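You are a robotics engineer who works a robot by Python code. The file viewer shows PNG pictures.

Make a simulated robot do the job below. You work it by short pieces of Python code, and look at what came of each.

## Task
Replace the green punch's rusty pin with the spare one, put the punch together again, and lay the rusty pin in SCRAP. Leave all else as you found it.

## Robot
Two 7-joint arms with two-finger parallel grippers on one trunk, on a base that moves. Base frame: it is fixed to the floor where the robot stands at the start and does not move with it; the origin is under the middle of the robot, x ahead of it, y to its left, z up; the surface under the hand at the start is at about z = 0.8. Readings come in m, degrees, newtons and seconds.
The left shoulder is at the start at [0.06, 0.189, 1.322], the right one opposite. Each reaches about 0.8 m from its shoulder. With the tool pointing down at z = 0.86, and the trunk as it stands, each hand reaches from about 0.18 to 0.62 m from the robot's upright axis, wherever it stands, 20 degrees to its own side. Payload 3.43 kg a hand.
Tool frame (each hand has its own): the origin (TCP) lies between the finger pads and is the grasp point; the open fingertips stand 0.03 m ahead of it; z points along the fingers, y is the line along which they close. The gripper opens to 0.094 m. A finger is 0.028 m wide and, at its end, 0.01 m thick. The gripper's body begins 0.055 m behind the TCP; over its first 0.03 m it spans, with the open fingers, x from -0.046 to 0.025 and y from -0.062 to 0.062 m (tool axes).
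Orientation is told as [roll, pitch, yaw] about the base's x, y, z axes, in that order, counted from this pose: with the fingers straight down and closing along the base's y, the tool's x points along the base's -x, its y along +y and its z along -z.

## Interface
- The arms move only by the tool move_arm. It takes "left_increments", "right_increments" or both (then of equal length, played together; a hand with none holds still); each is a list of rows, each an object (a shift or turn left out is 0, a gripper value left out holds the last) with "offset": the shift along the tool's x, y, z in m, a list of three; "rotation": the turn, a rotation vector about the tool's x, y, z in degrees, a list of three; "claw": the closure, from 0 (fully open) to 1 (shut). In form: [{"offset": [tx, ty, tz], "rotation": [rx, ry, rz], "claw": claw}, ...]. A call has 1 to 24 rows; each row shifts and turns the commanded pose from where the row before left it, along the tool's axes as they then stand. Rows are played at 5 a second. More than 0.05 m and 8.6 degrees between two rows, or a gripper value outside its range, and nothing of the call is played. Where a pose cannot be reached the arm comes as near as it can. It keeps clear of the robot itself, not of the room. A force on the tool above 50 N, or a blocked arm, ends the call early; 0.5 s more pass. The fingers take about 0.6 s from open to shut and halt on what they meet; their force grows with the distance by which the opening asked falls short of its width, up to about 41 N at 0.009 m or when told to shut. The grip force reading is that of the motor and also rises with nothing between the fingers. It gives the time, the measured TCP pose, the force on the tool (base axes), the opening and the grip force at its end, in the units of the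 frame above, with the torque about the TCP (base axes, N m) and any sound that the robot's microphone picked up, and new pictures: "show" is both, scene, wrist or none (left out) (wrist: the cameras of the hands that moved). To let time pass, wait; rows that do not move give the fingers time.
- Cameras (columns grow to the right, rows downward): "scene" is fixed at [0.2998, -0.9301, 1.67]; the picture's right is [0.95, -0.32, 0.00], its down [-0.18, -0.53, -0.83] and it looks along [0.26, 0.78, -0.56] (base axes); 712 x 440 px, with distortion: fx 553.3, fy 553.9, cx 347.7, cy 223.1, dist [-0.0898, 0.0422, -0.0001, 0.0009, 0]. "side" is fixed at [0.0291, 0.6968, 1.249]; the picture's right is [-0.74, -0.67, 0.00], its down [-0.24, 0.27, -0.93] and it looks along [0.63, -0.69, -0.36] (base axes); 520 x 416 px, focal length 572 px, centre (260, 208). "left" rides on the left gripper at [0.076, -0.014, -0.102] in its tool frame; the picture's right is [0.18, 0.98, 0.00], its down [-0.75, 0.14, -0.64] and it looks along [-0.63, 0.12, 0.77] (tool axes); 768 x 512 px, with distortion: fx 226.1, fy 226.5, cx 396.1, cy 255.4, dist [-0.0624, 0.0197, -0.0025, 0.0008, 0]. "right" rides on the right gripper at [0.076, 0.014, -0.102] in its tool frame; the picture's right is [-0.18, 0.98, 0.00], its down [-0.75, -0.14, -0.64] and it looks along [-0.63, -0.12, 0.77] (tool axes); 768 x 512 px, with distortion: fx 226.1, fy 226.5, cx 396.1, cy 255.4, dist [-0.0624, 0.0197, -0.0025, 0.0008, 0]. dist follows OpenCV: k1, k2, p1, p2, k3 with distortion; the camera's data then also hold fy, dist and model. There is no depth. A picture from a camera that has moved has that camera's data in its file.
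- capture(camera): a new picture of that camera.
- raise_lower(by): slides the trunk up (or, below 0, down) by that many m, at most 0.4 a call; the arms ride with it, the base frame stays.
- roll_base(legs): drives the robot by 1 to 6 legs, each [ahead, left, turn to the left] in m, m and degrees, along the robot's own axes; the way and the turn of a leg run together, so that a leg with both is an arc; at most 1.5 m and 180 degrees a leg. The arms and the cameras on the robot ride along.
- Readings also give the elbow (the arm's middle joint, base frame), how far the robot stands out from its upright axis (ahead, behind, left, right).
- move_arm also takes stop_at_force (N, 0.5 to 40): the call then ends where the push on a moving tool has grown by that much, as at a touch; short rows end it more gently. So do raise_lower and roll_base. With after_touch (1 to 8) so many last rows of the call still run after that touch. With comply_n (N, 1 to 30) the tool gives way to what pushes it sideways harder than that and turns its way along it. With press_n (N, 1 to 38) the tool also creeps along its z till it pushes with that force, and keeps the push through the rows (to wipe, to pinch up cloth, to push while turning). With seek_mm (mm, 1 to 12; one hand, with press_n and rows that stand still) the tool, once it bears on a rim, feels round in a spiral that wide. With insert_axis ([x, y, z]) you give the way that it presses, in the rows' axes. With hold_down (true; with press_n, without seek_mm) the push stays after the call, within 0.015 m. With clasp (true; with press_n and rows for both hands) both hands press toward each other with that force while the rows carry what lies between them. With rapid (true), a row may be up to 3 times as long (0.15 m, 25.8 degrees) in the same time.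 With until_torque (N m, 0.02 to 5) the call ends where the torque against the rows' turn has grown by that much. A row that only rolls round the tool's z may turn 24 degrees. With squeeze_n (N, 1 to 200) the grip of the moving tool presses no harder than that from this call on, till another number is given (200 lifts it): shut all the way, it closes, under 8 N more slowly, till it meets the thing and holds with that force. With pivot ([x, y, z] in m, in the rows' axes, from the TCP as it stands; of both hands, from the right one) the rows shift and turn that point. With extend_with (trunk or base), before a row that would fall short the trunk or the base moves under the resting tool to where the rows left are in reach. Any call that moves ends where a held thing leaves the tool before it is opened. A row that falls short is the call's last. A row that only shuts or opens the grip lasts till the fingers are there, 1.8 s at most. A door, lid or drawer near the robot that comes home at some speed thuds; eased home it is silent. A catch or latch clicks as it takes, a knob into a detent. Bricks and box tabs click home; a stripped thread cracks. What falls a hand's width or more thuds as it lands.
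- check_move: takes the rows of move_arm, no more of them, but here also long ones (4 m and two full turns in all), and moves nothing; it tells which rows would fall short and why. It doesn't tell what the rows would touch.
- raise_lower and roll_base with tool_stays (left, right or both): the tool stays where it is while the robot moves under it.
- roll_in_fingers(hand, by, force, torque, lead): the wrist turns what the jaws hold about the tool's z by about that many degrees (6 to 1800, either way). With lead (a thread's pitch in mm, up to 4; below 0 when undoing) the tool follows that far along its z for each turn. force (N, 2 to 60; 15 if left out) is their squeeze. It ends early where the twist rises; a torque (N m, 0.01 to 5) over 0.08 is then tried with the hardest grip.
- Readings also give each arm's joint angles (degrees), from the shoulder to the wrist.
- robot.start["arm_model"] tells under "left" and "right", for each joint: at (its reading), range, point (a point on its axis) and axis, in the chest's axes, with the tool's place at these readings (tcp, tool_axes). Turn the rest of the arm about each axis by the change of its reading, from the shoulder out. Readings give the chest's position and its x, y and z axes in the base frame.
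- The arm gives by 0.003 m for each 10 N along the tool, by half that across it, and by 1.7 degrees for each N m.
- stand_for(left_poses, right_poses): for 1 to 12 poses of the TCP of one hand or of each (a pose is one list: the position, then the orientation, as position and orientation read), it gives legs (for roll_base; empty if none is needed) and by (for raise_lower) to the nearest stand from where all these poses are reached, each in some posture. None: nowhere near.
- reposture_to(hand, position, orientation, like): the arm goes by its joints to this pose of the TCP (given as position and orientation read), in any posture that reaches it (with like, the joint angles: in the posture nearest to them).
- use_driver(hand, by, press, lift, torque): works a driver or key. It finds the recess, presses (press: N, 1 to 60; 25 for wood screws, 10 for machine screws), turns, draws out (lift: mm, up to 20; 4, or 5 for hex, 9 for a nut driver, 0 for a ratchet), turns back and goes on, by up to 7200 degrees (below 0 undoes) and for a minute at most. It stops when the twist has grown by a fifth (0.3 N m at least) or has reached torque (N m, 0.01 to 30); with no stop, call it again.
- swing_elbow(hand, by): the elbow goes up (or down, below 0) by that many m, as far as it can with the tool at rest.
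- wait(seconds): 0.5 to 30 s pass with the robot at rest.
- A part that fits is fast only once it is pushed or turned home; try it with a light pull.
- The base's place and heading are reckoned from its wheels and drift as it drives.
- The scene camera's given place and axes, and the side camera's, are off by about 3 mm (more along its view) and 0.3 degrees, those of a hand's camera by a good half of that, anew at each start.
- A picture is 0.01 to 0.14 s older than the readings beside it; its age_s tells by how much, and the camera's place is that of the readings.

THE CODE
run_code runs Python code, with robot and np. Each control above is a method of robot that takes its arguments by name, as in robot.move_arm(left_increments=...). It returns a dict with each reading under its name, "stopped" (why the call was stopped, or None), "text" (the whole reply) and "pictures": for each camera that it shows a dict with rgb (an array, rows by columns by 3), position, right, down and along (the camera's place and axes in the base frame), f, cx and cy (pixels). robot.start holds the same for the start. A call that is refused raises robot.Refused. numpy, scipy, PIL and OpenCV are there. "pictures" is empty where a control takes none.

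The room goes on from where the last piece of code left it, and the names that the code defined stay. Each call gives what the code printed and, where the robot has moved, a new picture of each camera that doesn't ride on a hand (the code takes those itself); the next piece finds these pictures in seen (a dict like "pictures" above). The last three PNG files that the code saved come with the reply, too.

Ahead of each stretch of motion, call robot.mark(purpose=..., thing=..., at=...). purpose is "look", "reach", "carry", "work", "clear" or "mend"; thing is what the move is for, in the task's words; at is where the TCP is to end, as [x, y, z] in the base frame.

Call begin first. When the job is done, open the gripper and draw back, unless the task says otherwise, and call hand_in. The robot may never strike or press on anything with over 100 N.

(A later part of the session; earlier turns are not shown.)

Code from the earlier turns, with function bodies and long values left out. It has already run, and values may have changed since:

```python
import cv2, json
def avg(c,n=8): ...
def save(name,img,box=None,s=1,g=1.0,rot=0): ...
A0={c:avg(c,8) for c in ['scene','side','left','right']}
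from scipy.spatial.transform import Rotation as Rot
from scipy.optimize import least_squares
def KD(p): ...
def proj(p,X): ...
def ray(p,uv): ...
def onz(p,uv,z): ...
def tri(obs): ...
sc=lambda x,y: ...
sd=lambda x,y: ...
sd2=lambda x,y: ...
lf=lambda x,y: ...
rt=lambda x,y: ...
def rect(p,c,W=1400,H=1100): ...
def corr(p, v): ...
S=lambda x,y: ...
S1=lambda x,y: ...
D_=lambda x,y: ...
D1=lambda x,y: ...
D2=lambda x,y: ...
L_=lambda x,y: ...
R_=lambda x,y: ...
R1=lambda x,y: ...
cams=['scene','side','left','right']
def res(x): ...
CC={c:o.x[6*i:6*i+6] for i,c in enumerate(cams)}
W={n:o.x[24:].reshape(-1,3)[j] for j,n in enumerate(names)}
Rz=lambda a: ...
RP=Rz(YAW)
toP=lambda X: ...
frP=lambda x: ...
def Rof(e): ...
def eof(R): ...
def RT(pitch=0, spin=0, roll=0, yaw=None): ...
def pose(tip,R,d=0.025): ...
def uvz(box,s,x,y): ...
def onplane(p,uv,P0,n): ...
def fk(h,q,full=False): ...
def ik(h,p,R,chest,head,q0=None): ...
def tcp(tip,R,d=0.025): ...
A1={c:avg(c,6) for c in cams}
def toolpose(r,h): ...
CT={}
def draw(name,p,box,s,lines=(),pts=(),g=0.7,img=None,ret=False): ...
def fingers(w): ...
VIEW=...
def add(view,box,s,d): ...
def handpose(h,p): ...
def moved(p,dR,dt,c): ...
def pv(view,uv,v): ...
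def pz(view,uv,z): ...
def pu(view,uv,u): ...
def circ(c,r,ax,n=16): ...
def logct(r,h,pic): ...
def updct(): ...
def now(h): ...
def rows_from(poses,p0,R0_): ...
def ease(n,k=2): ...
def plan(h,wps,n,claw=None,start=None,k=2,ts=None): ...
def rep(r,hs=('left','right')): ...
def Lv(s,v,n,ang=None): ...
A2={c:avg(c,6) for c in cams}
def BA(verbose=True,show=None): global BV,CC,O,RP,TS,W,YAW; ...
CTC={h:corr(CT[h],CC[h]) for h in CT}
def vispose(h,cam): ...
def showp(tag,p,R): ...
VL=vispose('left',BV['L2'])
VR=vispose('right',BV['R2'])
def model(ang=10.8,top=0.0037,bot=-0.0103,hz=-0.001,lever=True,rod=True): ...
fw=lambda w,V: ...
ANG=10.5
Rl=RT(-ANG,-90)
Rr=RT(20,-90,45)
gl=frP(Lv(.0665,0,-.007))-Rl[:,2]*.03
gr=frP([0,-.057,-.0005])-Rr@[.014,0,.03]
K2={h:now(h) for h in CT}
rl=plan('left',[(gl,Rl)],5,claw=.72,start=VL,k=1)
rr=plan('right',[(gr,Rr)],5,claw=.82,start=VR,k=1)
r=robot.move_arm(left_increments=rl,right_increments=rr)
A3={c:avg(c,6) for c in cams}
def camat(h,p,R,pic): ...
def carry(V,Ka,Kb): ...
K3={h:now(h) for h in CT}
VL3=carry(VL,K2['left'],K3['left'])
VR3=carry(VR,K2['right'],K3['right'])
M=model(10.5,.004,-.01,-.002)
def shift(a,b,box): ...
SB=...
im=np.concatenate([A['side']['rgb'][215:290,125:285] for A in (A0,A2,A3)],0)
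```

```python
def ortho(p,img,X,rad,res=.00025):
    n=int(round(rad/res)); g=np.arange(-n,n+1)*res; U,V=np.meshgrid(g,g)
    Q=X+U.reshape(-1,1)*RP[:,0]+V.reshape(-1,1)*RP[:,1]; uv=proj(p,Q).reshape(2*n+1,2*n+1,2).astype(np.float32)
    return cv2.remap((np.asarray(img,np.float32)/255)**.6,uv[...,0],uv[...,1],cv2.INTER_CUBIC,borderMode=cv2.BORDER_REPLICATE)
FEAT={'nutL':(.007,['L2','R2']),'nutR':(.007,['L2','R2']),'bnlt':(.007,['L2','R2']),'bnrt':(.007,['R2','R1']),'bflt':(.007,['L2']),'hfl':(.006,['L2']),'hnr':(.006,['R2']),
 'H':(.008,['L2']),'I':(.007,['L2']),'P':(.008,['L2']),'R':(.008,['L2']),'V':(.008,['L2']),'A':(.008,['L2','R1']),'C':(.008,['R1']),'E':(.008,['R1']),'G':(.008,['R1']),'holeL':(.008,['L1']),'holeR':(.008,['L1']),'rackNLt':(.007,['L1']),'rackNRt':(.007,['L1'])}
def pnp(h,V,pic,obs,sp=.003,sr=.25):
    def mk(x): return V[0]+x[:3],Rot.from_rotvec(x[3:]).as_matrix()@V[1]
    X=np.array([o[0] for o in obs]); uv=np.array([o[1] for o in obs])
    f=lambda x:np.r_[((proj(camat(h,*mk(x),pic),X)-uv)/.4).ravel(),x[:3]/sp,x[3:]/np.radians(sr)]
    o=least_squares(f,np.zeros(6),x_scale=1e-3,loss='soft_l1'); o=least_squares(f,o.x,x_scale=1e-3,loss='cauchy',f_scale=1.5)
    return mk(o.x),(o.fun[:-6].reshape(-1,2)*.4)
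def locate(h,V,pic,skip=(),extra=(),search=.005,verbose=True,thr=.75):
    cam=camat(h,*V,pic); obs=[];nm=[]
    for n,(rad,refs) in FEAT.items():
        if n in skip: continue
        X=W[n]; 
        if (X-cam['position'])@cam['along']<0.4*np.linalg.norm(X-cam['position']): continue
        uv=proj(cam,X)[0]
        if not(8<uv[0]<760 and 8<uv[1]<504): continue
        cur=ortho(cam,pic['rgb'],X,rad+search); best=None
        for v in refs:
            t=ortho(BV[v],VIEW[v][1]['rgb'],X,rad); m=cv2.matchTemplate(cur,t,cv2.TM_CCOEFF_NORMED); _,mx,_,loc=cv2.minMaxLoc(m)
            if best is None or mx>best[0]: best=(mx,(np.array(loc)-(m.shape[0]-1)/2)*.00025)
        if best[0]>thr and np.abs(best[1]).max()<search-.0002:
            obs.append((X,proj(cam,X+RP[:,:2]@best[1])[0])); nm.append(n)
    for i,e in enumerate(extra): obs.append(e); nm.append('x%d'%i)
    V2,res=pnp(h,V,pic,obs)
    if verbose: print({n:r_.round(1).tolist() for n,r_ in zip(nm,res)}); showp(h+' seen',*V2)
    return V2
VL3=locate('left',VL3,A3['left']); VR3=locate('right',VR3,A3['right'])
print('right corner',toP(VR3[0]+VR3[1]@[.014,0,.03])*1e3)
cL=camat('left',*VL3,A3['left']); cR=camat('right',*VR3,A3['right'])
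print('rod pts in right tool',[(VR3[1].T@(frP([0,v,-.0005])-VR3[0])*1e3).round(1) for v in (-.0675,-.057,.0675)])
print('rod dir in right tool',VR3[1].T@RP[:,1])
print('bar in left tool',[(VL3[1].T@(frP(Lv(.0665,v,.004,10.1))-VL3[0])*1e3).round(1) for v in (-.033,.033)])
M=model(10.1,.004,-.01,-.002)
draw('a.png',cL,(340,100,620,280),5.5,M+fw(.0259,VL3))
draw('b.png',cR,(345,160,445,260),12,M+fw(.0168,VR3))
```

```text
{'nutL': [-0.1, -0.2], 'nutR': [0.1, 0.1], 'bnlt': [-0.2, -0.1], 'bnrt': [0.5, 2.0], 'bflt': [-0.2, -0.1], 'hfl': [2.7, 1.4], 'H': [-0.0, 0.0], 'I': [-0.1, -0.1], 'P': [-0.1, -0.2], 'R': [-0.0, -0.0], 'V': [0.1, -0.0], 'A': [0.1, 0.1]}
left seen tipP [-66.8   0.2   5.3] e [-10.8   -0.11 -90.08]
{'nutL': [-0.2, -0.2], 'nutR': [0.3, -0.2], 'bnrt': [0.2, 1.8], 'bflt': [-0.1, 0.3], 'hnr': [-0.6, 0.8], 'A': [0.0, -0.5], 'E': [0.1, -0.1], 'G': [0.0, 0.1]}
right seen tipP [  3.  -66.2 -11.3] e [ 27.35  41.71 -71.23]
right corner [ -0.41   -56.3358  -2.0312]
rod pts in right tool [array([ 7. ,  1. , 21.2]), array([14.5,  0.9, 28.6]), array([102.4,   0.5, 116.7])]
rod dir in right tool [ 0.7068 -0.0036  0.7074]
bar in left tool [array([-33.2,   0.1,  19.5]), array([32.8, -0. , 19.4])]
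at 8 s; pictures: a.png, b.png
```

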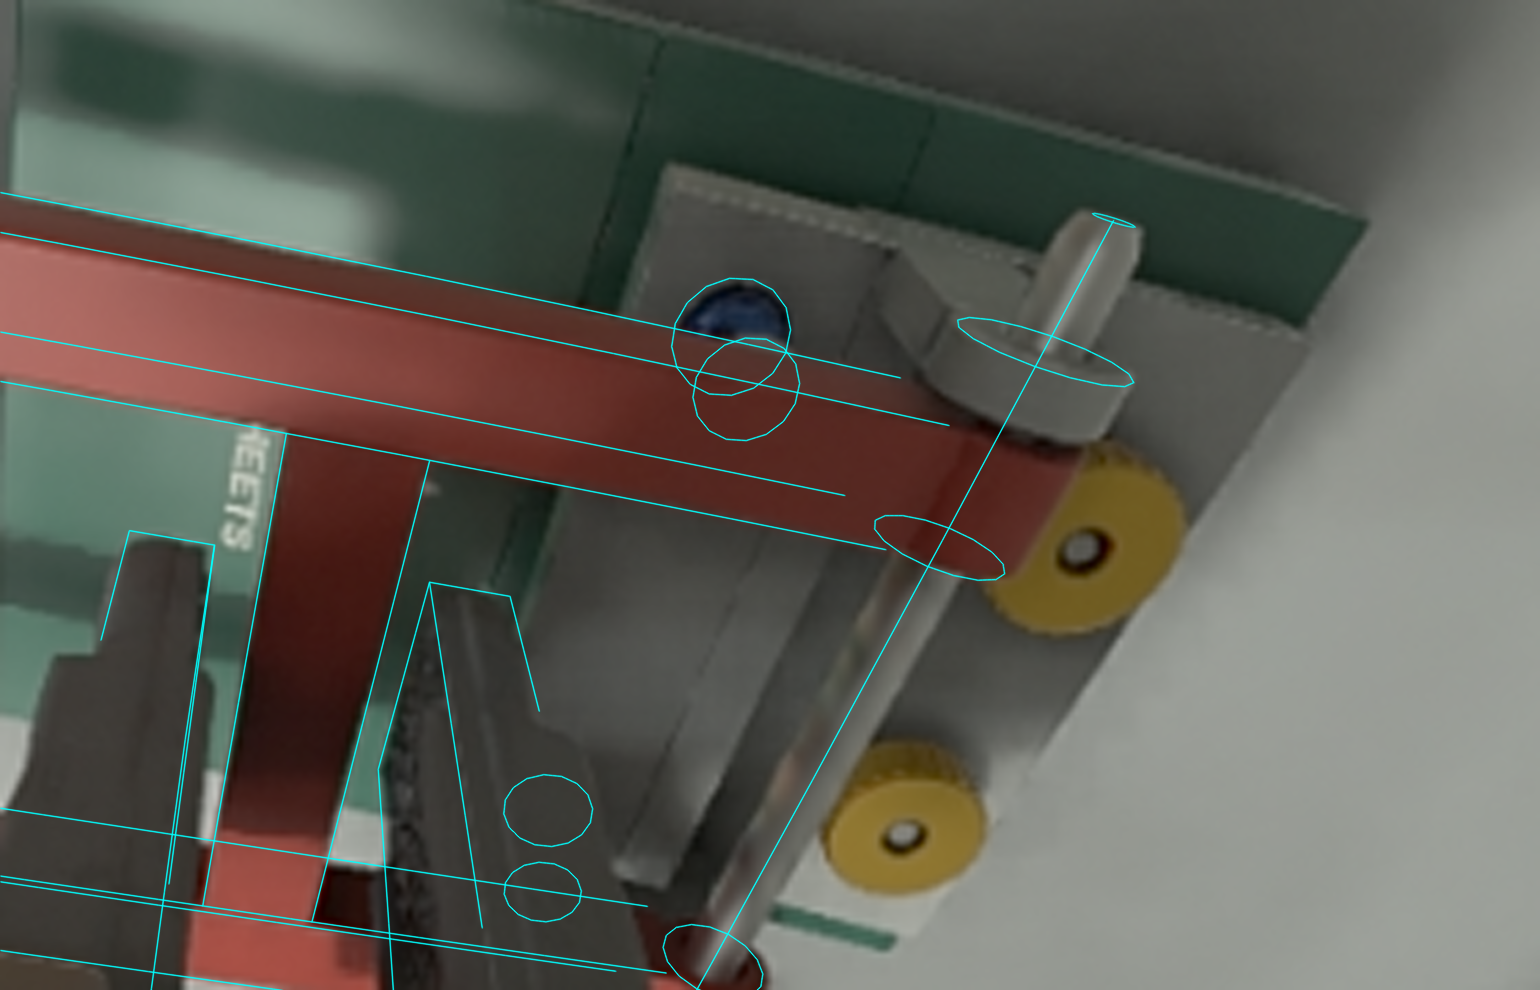

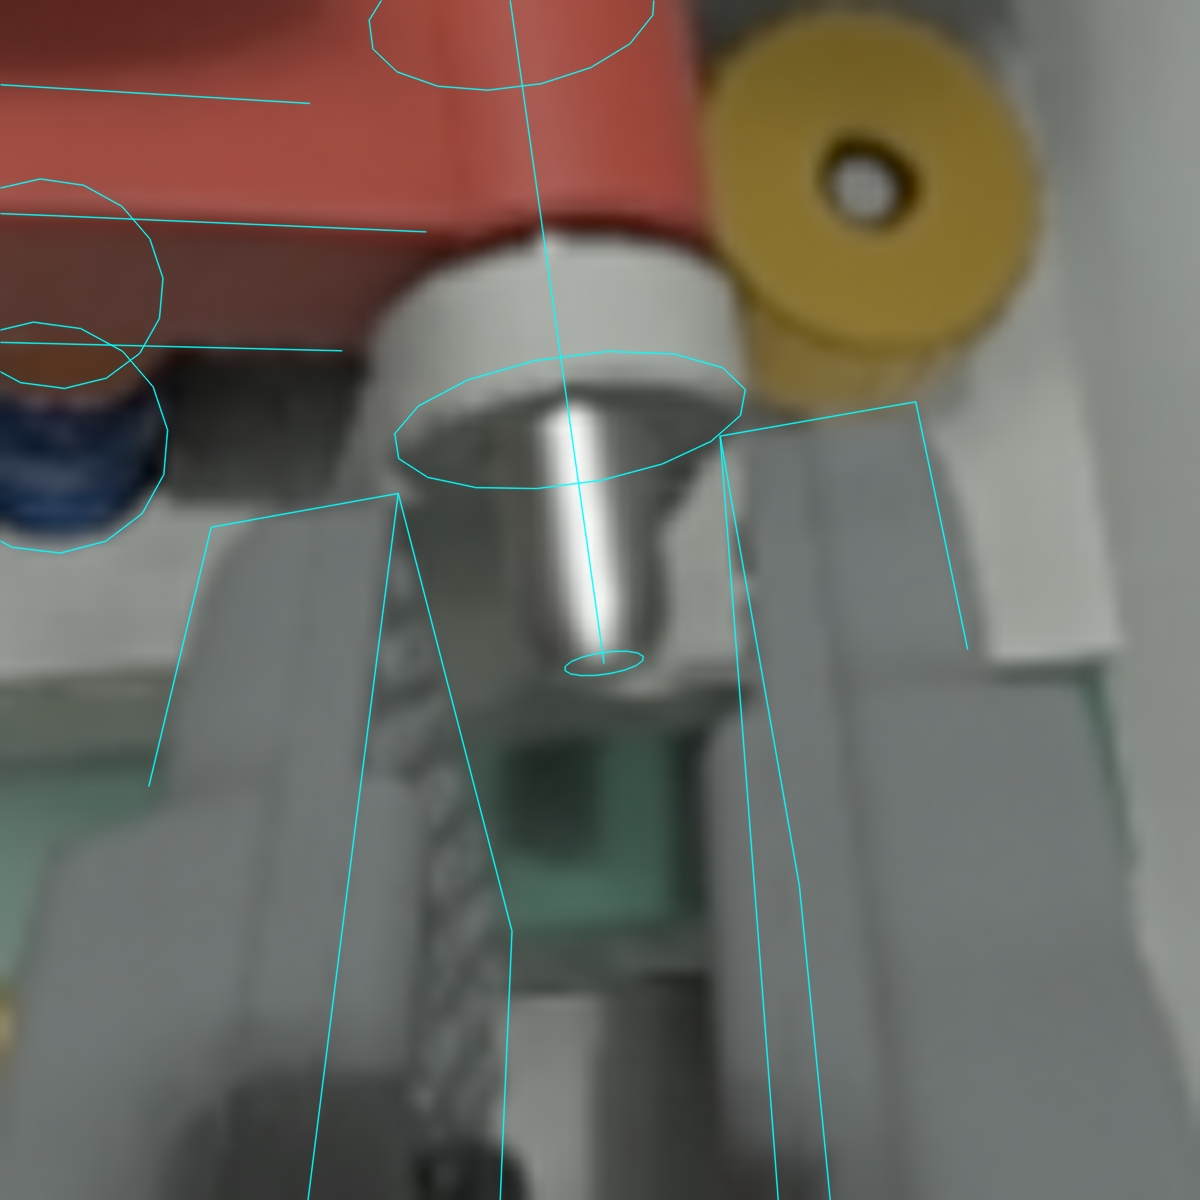

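```python
def nudge(V,dP=(0,0,0),dR=(0,0,0),piv=(0,0,.03)):
    # shift in punch axes (mm), turn (deg, punch axes) about a tool point
    Q=Rot.from_rotvec(RP@np.radians(dR)).as_matrix()@V[1]; c=V[0]+V[1]@np.array(piv,float)
    return c+RP@np.array(dP,float)*1e-3-Q@np.array(piv,float),Q
tl=nudge(VL3,(0,0,-.3),(0,-.5,0)); tr=nudge(VR3,(-.3,-1.6,2.2)); showp('tl',*tl)
rl=rows_from([(*tl,.76),(*tl,.82),(*tl,1),(*tl,1),(*tl,1),(*tl,1)],*VL3)
rr=rows_from([(*tr,.84),(*tr,.9),(*tr,1),(*tr,1),(*tr,1),(*tr,1)],*VR3)
def clean(rows):
    for q in rows:
        for k in ('offset','rotation'): q[k]=[0.0 if abs(x)<1e-7 else round(x,7) for x in q[k]]
    return rows
r=robot.move_arm(left_increments=clean(rl),right_increments=clean(rr))
rep(r)
A4={c:avg(c,6) for c in cams}; K4={h:now(h) for h in CT}
VL4=locate('left',carry(VL3,K3['left'],K4['left']),A4['left']); VR4=locate('right',carry(VR3,K3['right'],K4['right']),A4['right'])
print('right corner',toP(VR4[0]+VR4[1]@[.014,0,.03])*1e3)
for k,b in SB.items(): print(k,[shift(A3['side']['rgb'],A['side']['rgb'],b) for A in (A4,)])
draw('a.png',camat('left',*VL4,A4['left']),(340,100,620,280),5.5,M)
draw('b.png',camat('right',*VR4,A4['right']),(345,160,445,260),12,[])
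```

```text
tl tipP [-66.8   0.2   5. ] e [-10.3   -0.11 -90.08]
t 10.2 stopped None
 > left_mean force: [0.56, -0.36, -0.05]
 > right_mean force: [0.11, 0.25, -0.37]
 > left joints allow a turn about the tool's z of: [90.0, -250.0]
 > right joints allow a turn about the tool's z of: [190.0, -190.0]
left tipP [-69.3   0.2   3.5] e [-10.03  -0.51 -90.11] F [-0.2 -1.3  0.2] T [ 0.04  0.1  -0.07] open 0.0141 gf 41.2 q [-14.7, 59.9, 24.6, 82.3, 10.1, 22.7, -79.6]
right tipP [  2.2 -65.5  -8.9] e [ 27.52  41.69 -71.27] F [ 2.6  0.9 -3.9] T [-0.06  0.01 -0.03] open 0.0071 gf 41.0 q [-6.4, 69.3, 38.8, 60.1, 99.7, 45.4, -12.0]
trunk [-0.894, 0.096]
{'nutL': [0.0, -0.1], 'nutR': [-0.1, -0.0], 'bnlt': [-0.1, 0.2], 'bnrt': [0.4, 1.8], 'bflt': [-0.1, -0.3], 'hfl': [3.0, 1.3], 'H': [0.0, 0.1], 'I': [-0.0, 0.1], 'P': [-0.1, -0.1], 'R': [-0.1, -0.1], 'V': [0.0, -0.0], 'A': [0.0, -0.1]}
left seen tipP [-66.8   0.6   4.3] e [-10.16  -0.42 -90.13]
{'nutL': [0.1, -0.3], 'nutR': [0.2, -0.2], 'bnlt': [-0.2, -0.1], 'bnrt': [0.3, 1.5], 'bflt': [-0.3, 0.6], 'hnr': [-0.4, 0.4], 'A': [0.1, -0.3], 'E': [0.1, -0.1], 'G': [-0.0, 0.1]}
right seen tipP [  2.7 -67.2  -8.8] e [ 27.38  41.77 -71.29]
right corner [ -0.6849 -57.3324   0.5104]
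handleL [(array([-0.31, -0.49], dtype=float32), 0.956)]
handleR [(array([-0.14, -0.36], dtype=float32), 0.97)]
postL [(array([-0.01, -0.01], dtype=float32), 0.995)]
basecorner [(array([-0.02,  0.02], dtype=float32), 0.998)]
basefar [(array([-0.  ,  0.01], dtype=float32), 0.999)]
pinL [(array([ 0.05, -0.13], dtype=float32), 0.93)]
at 10 s; pictures: scene, side, a.png, b.png
```

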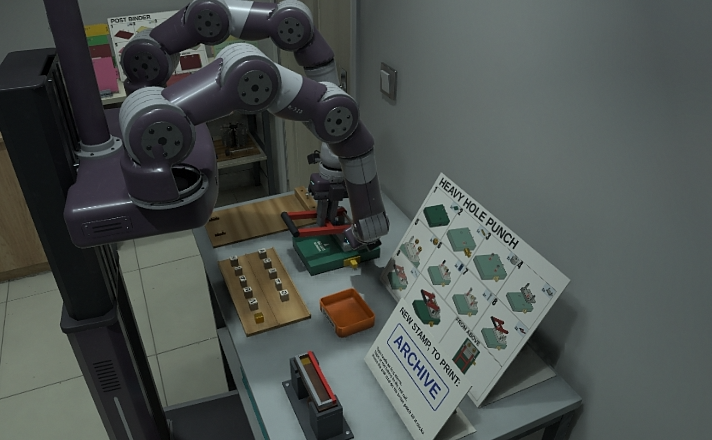

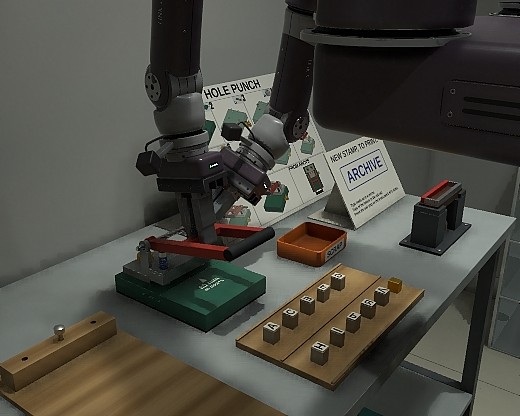

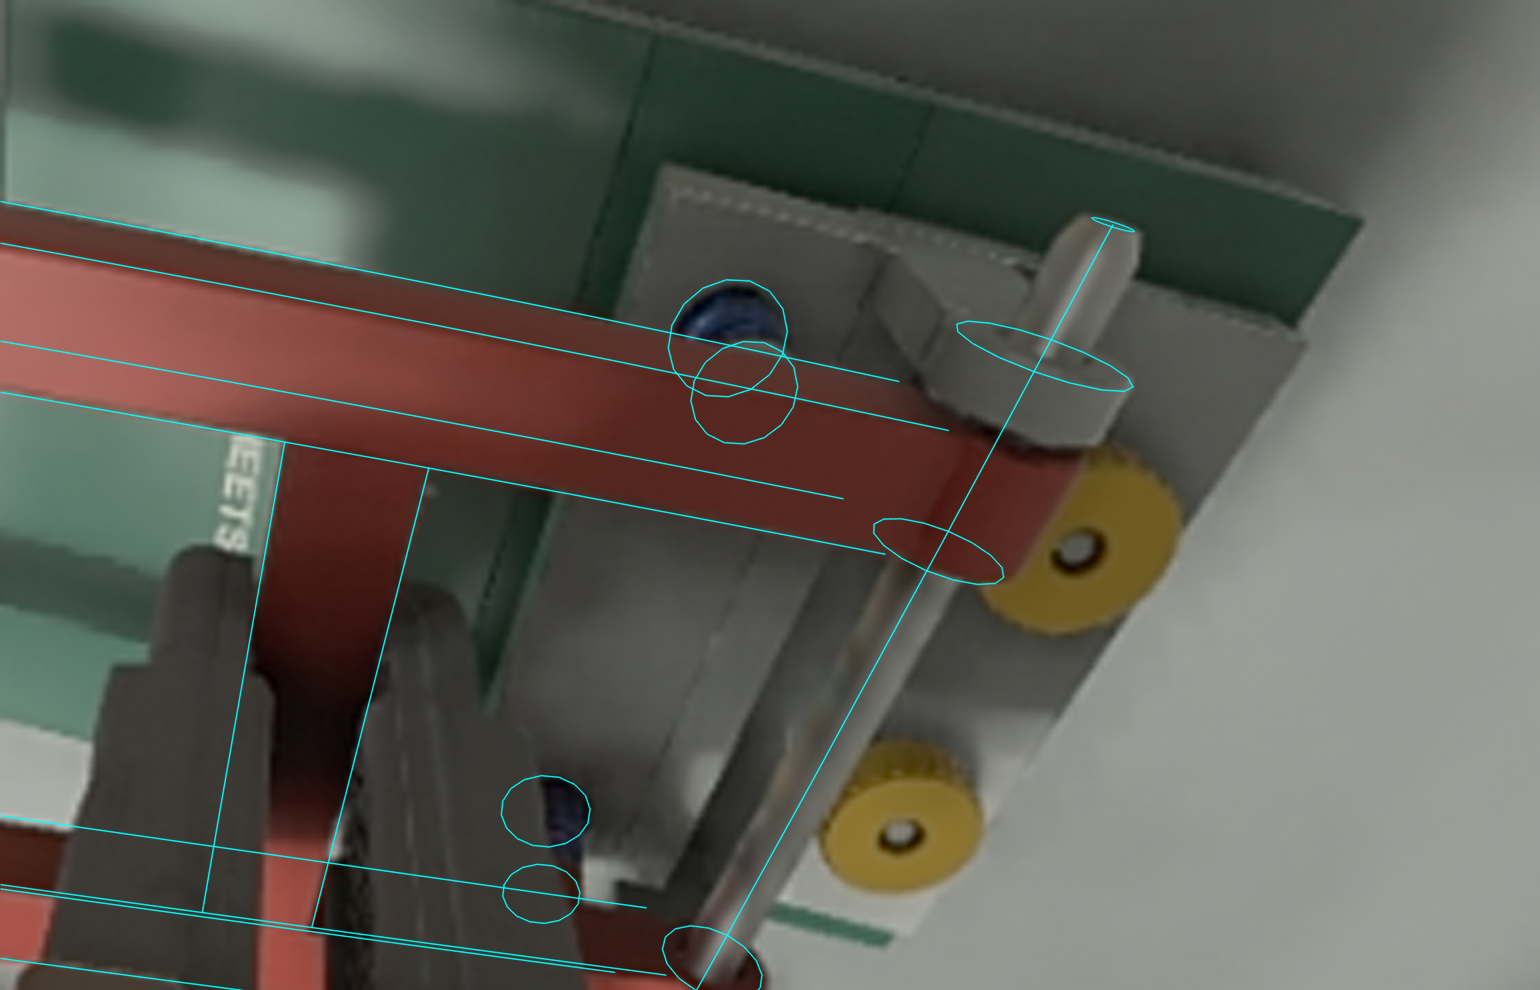

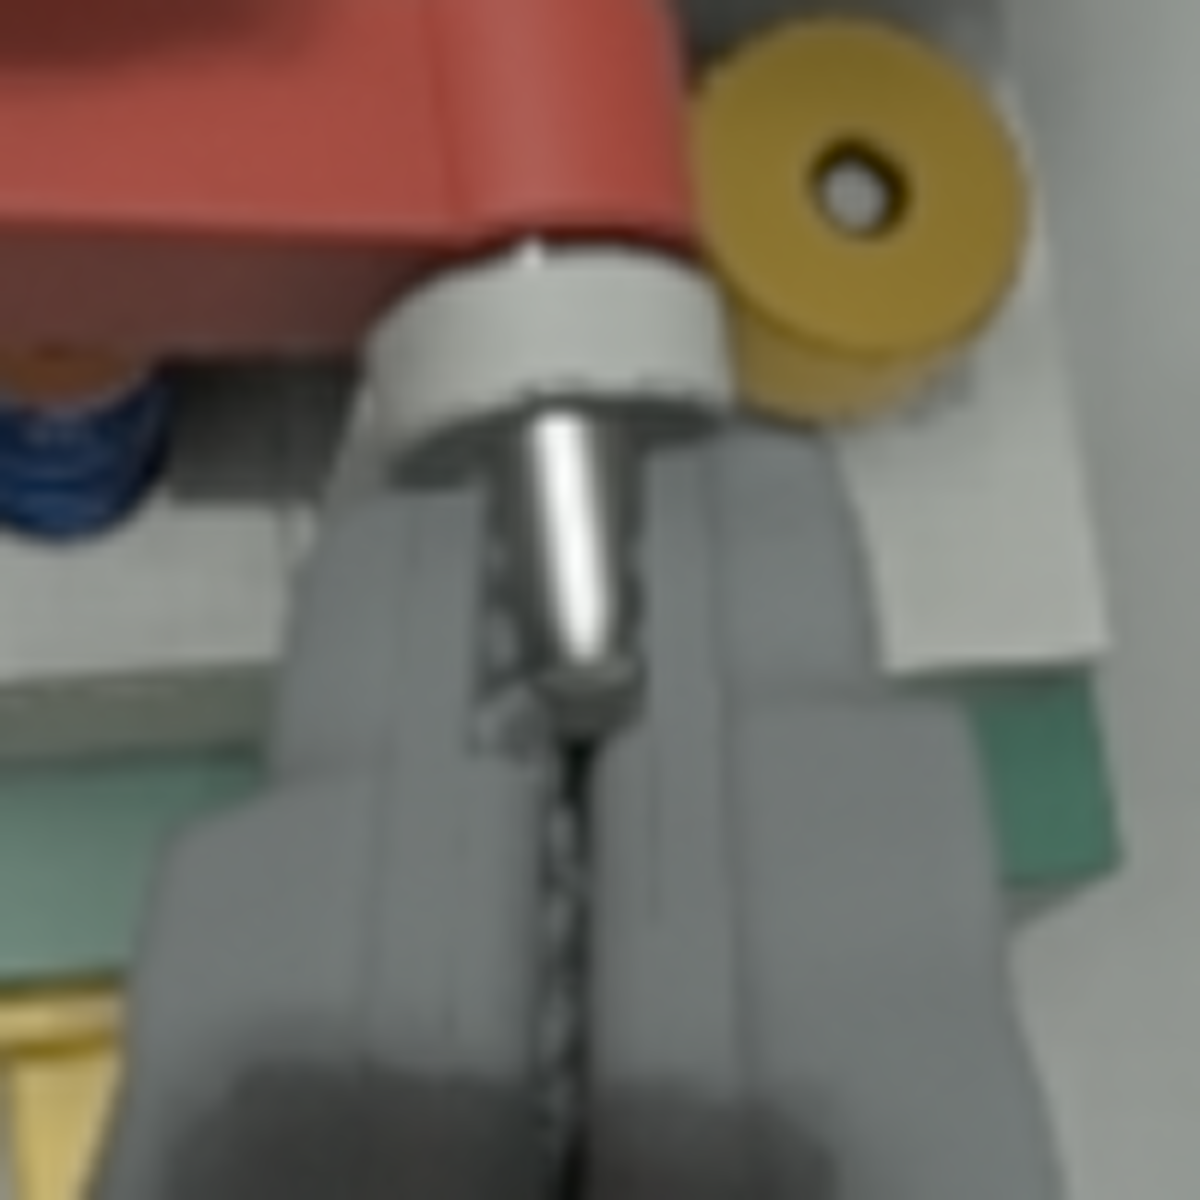

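```python
robot.mark(purpose="work",thing="green punch's hinge rod",at=(VR4[0]-RP[:,1]*.13).tolist())
ps=[(*nudge(VR4,(.4,-d,-.8)),1) for d in (1,3,6,10,15,20,25,30)]
r=robot.move_arm(right_increments=clean(rows_from(ps,*VR4)),stop_at_force=22)
rep(r)
A5={c:avg(c,4) for c in cams}; K5={h:now(h) for h in CT}
VL5=locate('left',carry(VL4,K4['left'],K5['left']),A5['left']); VR5=locate('right',carry(VR4,K4['right'],K5['right']),A5['right'])
print('right corner',toP(VR5[0]+VR5[1]@[.014,0,.03])*1e3)
for k,b in SB.items(): print(k,[shift(A4['side']['rgb'],A['side']['rgb'],b) for A in (A5,)])
draw('a.png',camat('left',*VL5,A5['left']),(340,100,620,300),5,M[-1:])
draw('b.png',camat('right',*VR5,A5['right']),(250,0,470,260),5,M[-1:])
```

```text
t 12.2 stopped None
 > right joints allow a turn about the tool's z of: [190.0, -190.0]
left tipP [-68.9  -0.3   4.9] e [-10.2   -0.4  -90.22] F [ 1.  -0.8 -0.2] T [ 0.05  0.01 -0.03] open 0.0141 gf 41.3 q [-14.8, 60.0, 24.5, 82.1, 9.9, 22.9, -79.4]
right tipP [  1.1 -93.7  -8.8] e [ 27.41  41.82 -71.22] F [0.9 4.1 0. ] T [ 0.    0.01 -0.04] open 0.0071 gf 40.8 q [-2.0, 69.7, 38.2, 60.4, 95.1, 46.4, -11.7]
trunk [-0.894, 0.096]
{'nutL': [-0.2, -0.4], 'nutR': [-0.0, 0.1], 'bnlt': [-0.2, 0.1], 'bnrt': [0.4, 2.0], 'bflt': [0.1, 0.0], 'hfl': [6.6, 2.7], 'H': [0.1, -0.1], 'I': [-0.0, 0.0], 'P': [-0.0, -0.1], 'R': [-0.1, -0.0], 'V': [-0.0, 0.0], 'A': [0.1, 0.0]}
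left seen tipP [-66.7   0.    4.5] e [-10.21  -0.32 -90.34]
{'nutL': [0.2, -0.1], 'nutR': [0.4, -0.1], 'bnlt': [-0.2, 0.1], 'bnrt': [-0.1, 0.4], 'bflt': [-0.7, 0.7], 'hnr': [-0.2, -0.1], 'C': [0.2, -0.4], 'E': [-0.2, -0.1], 'G': [0.1, 0.1]}
right seen tipP [  2.5 -95.5  -9. ] e [ 27.22  41.76 -71.22]
right corner [ -0.8236 -85.5794   0.275 ]
handleL [(array([-0.  , -0.68], dtype=float32), 0.855)]
handleR [(array([-0.04, -0.12], dtype=float32), 0.967)]
postL [(array([ 0.2 , -0.17], dtype=float32), 0.865)]
basecorner [(array([0., 0.], dtype=float32), 0.998)]
basefar [(array([ 0.01, -0.01], dtype=float32), 0.998)]
pinL [(array([ 0.12, -0.27], dtype=float32), 0.875)]
at 12 s; pictures: scene, side, a.png, b.png
```

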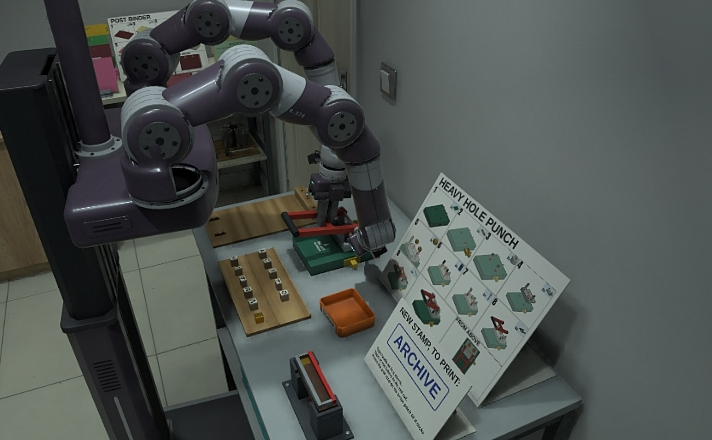

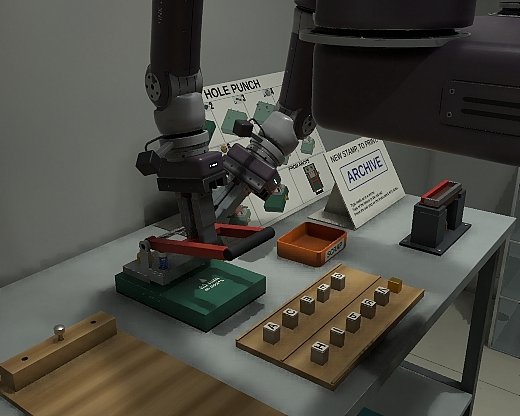

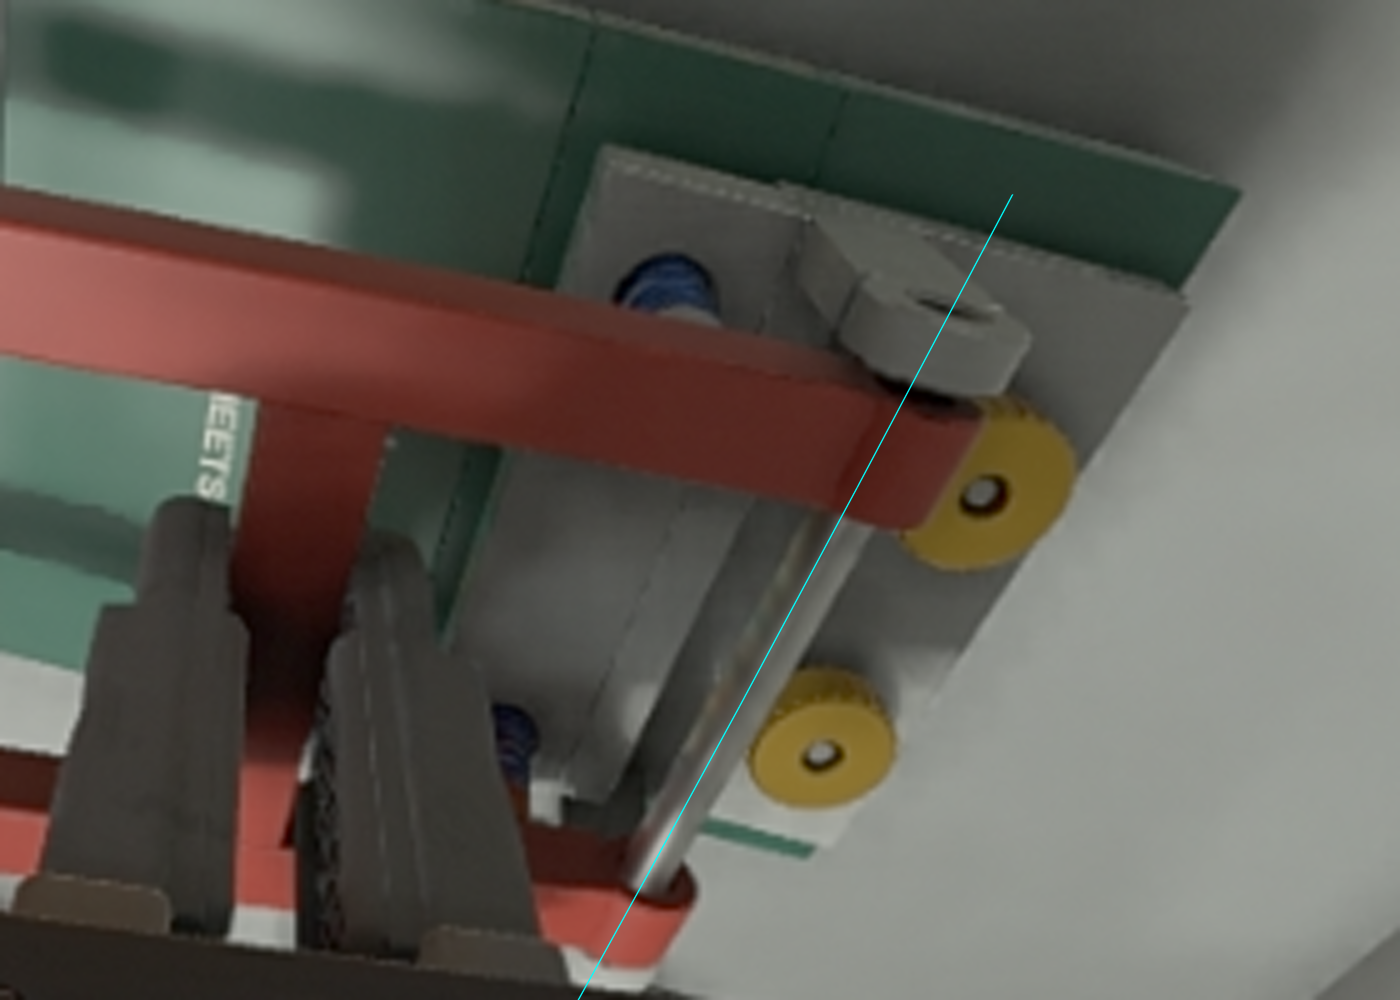

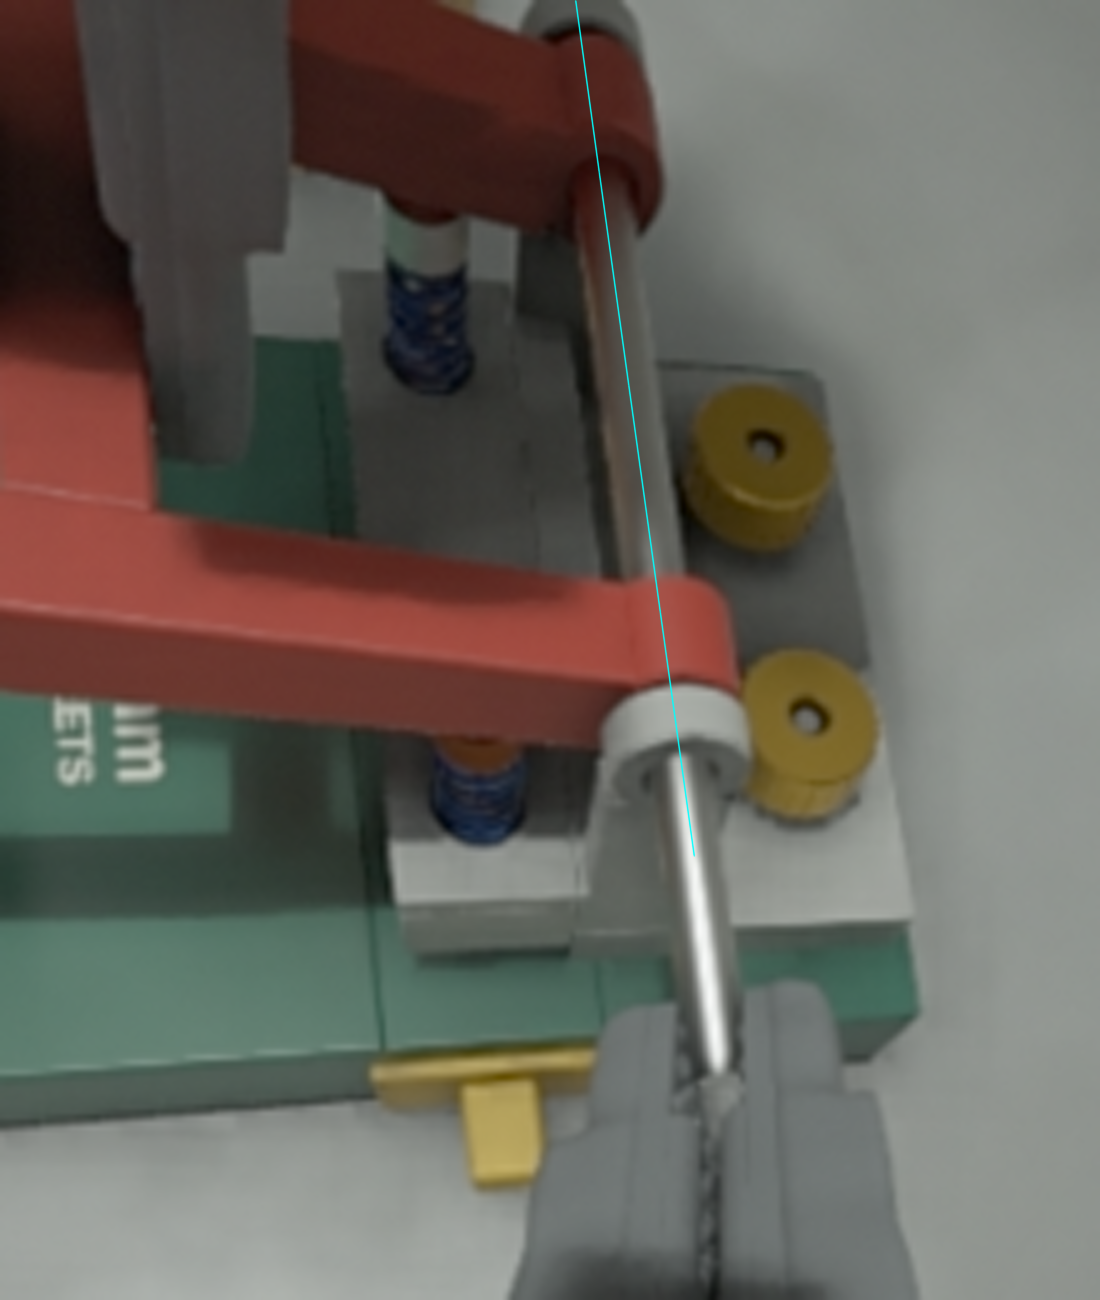

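```python
ps=[(*nudge(VR5,(.3*d/60,-d,0)),1) for d in np.arange(5,61,5)]
r=robot.move_arm(right_increments=clean(rows_from(ps,*VR5)),stop_at_force=14)
rep(r)
A6={c:avg(c,4) for c in cams}; K6={h:now(h) for h in CT}
FEAT.pop('hfl',None)
VL6=locate('left',carry(VL5,K5['left'],K6['left']),A6['left']); VR6=locate('right',carry(VR5,K5['right'],K6['right']),A6['right'])
print('right corner',toP(VR6[0]+VR6[1]@[.014,0,.03])*1e3)
for k,b in SB.items(): print(k,[shift(A5['side']['rgb'],A['side']['rgb'],b) for A in (A6,)])
draw('a.png',camat('left',*VL6,A6['left']),(400,130,600,300),7,M[-1:])
draw('b.png',camat('right',*VR6,A6['right']),(280,0,470,240),6,M[-1:])
save('c.png',A6['side']['rgb'],(125,80,400,290),s=5.5,g=.6)
```

```text
t 15.0 stopped None
 > right joints allow a turn about the tool's z of: [190.0, -180.0]
left tipP [-68.8  -0.3   4.9] e [-10.22  -0.39 -90.2 ] F [ 0.8 -1.4 -0.3] T [ 0.04  0.06 -0.05] open 0.0141 gf 40.8 q [-14.7, 60.1, 24.5, 82.0, 9.9, 23.0, -79.5]
right tipP [   0.7 -155.7   -9.2] e [ 27.5   41.94 -71.2 ] F [ 0.9  2.8 -0.1] T [0.1  0.   0.02] open 0.0071 gf 40.8 q [7.2, 71.3, 35.8, 59.9, 85.1, 48.6, -10.1]
trunk [-0.894, 0.096]
{'nutL': [0.0, -0.2], 'nutR': [0.1, 0.1], 'bnlt': [-0.5, 0.0], 'bnrt': [0.5, 2.0], 'bflt': [-0.1, 0.1], 'H': [0.0, -0.2], 'I': [-0.0, 0.1], 'P': [-0.1, -0.2], 'R': [0.0, 0.0], 'V': [0.0, -0.0], 'A': [0.2, 0.1]}
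left seen tipP [-66.5   0.1   4.5] e [-10.24  -0.36 -90.33]
{'nutL': [-0.1, -0.1], 'nutR': [0.4, -0.2], 'bnrt': [-0.1, -1.8], 'bflt': [-0.5, 2.8], 'hnr': [-0.1, 0.7], 'C': [0.1, -0.4], 'E': [0.1, 0.1], 'G': [-0.1, 0.3]}
right seen tipP [   2.  -156.2   -8.1] e [ 27.42  41.83 -71.04]
right corner [  -1.3508 -146.3292    1.2038]
handleL [(array([-0.02,  0.01], dtype=float32), 0.988)]
handleR [(array([-0.13,  0.04], dtype=float32), 0.872)]
postL [(array([0.02, 0.06], dtype=float32), 0.995)]
basecorner [(array([-0.01,  0.02], dtype=float32), 0.992)]
basefar [(array([-0.,  0.], dtype=float32), 0.999)]
pinL [(array([-0.11,  0.12], dtype=float32), 0.841)]
at 15 s; pictures: scene, side, a.png, b.png, c.png
```

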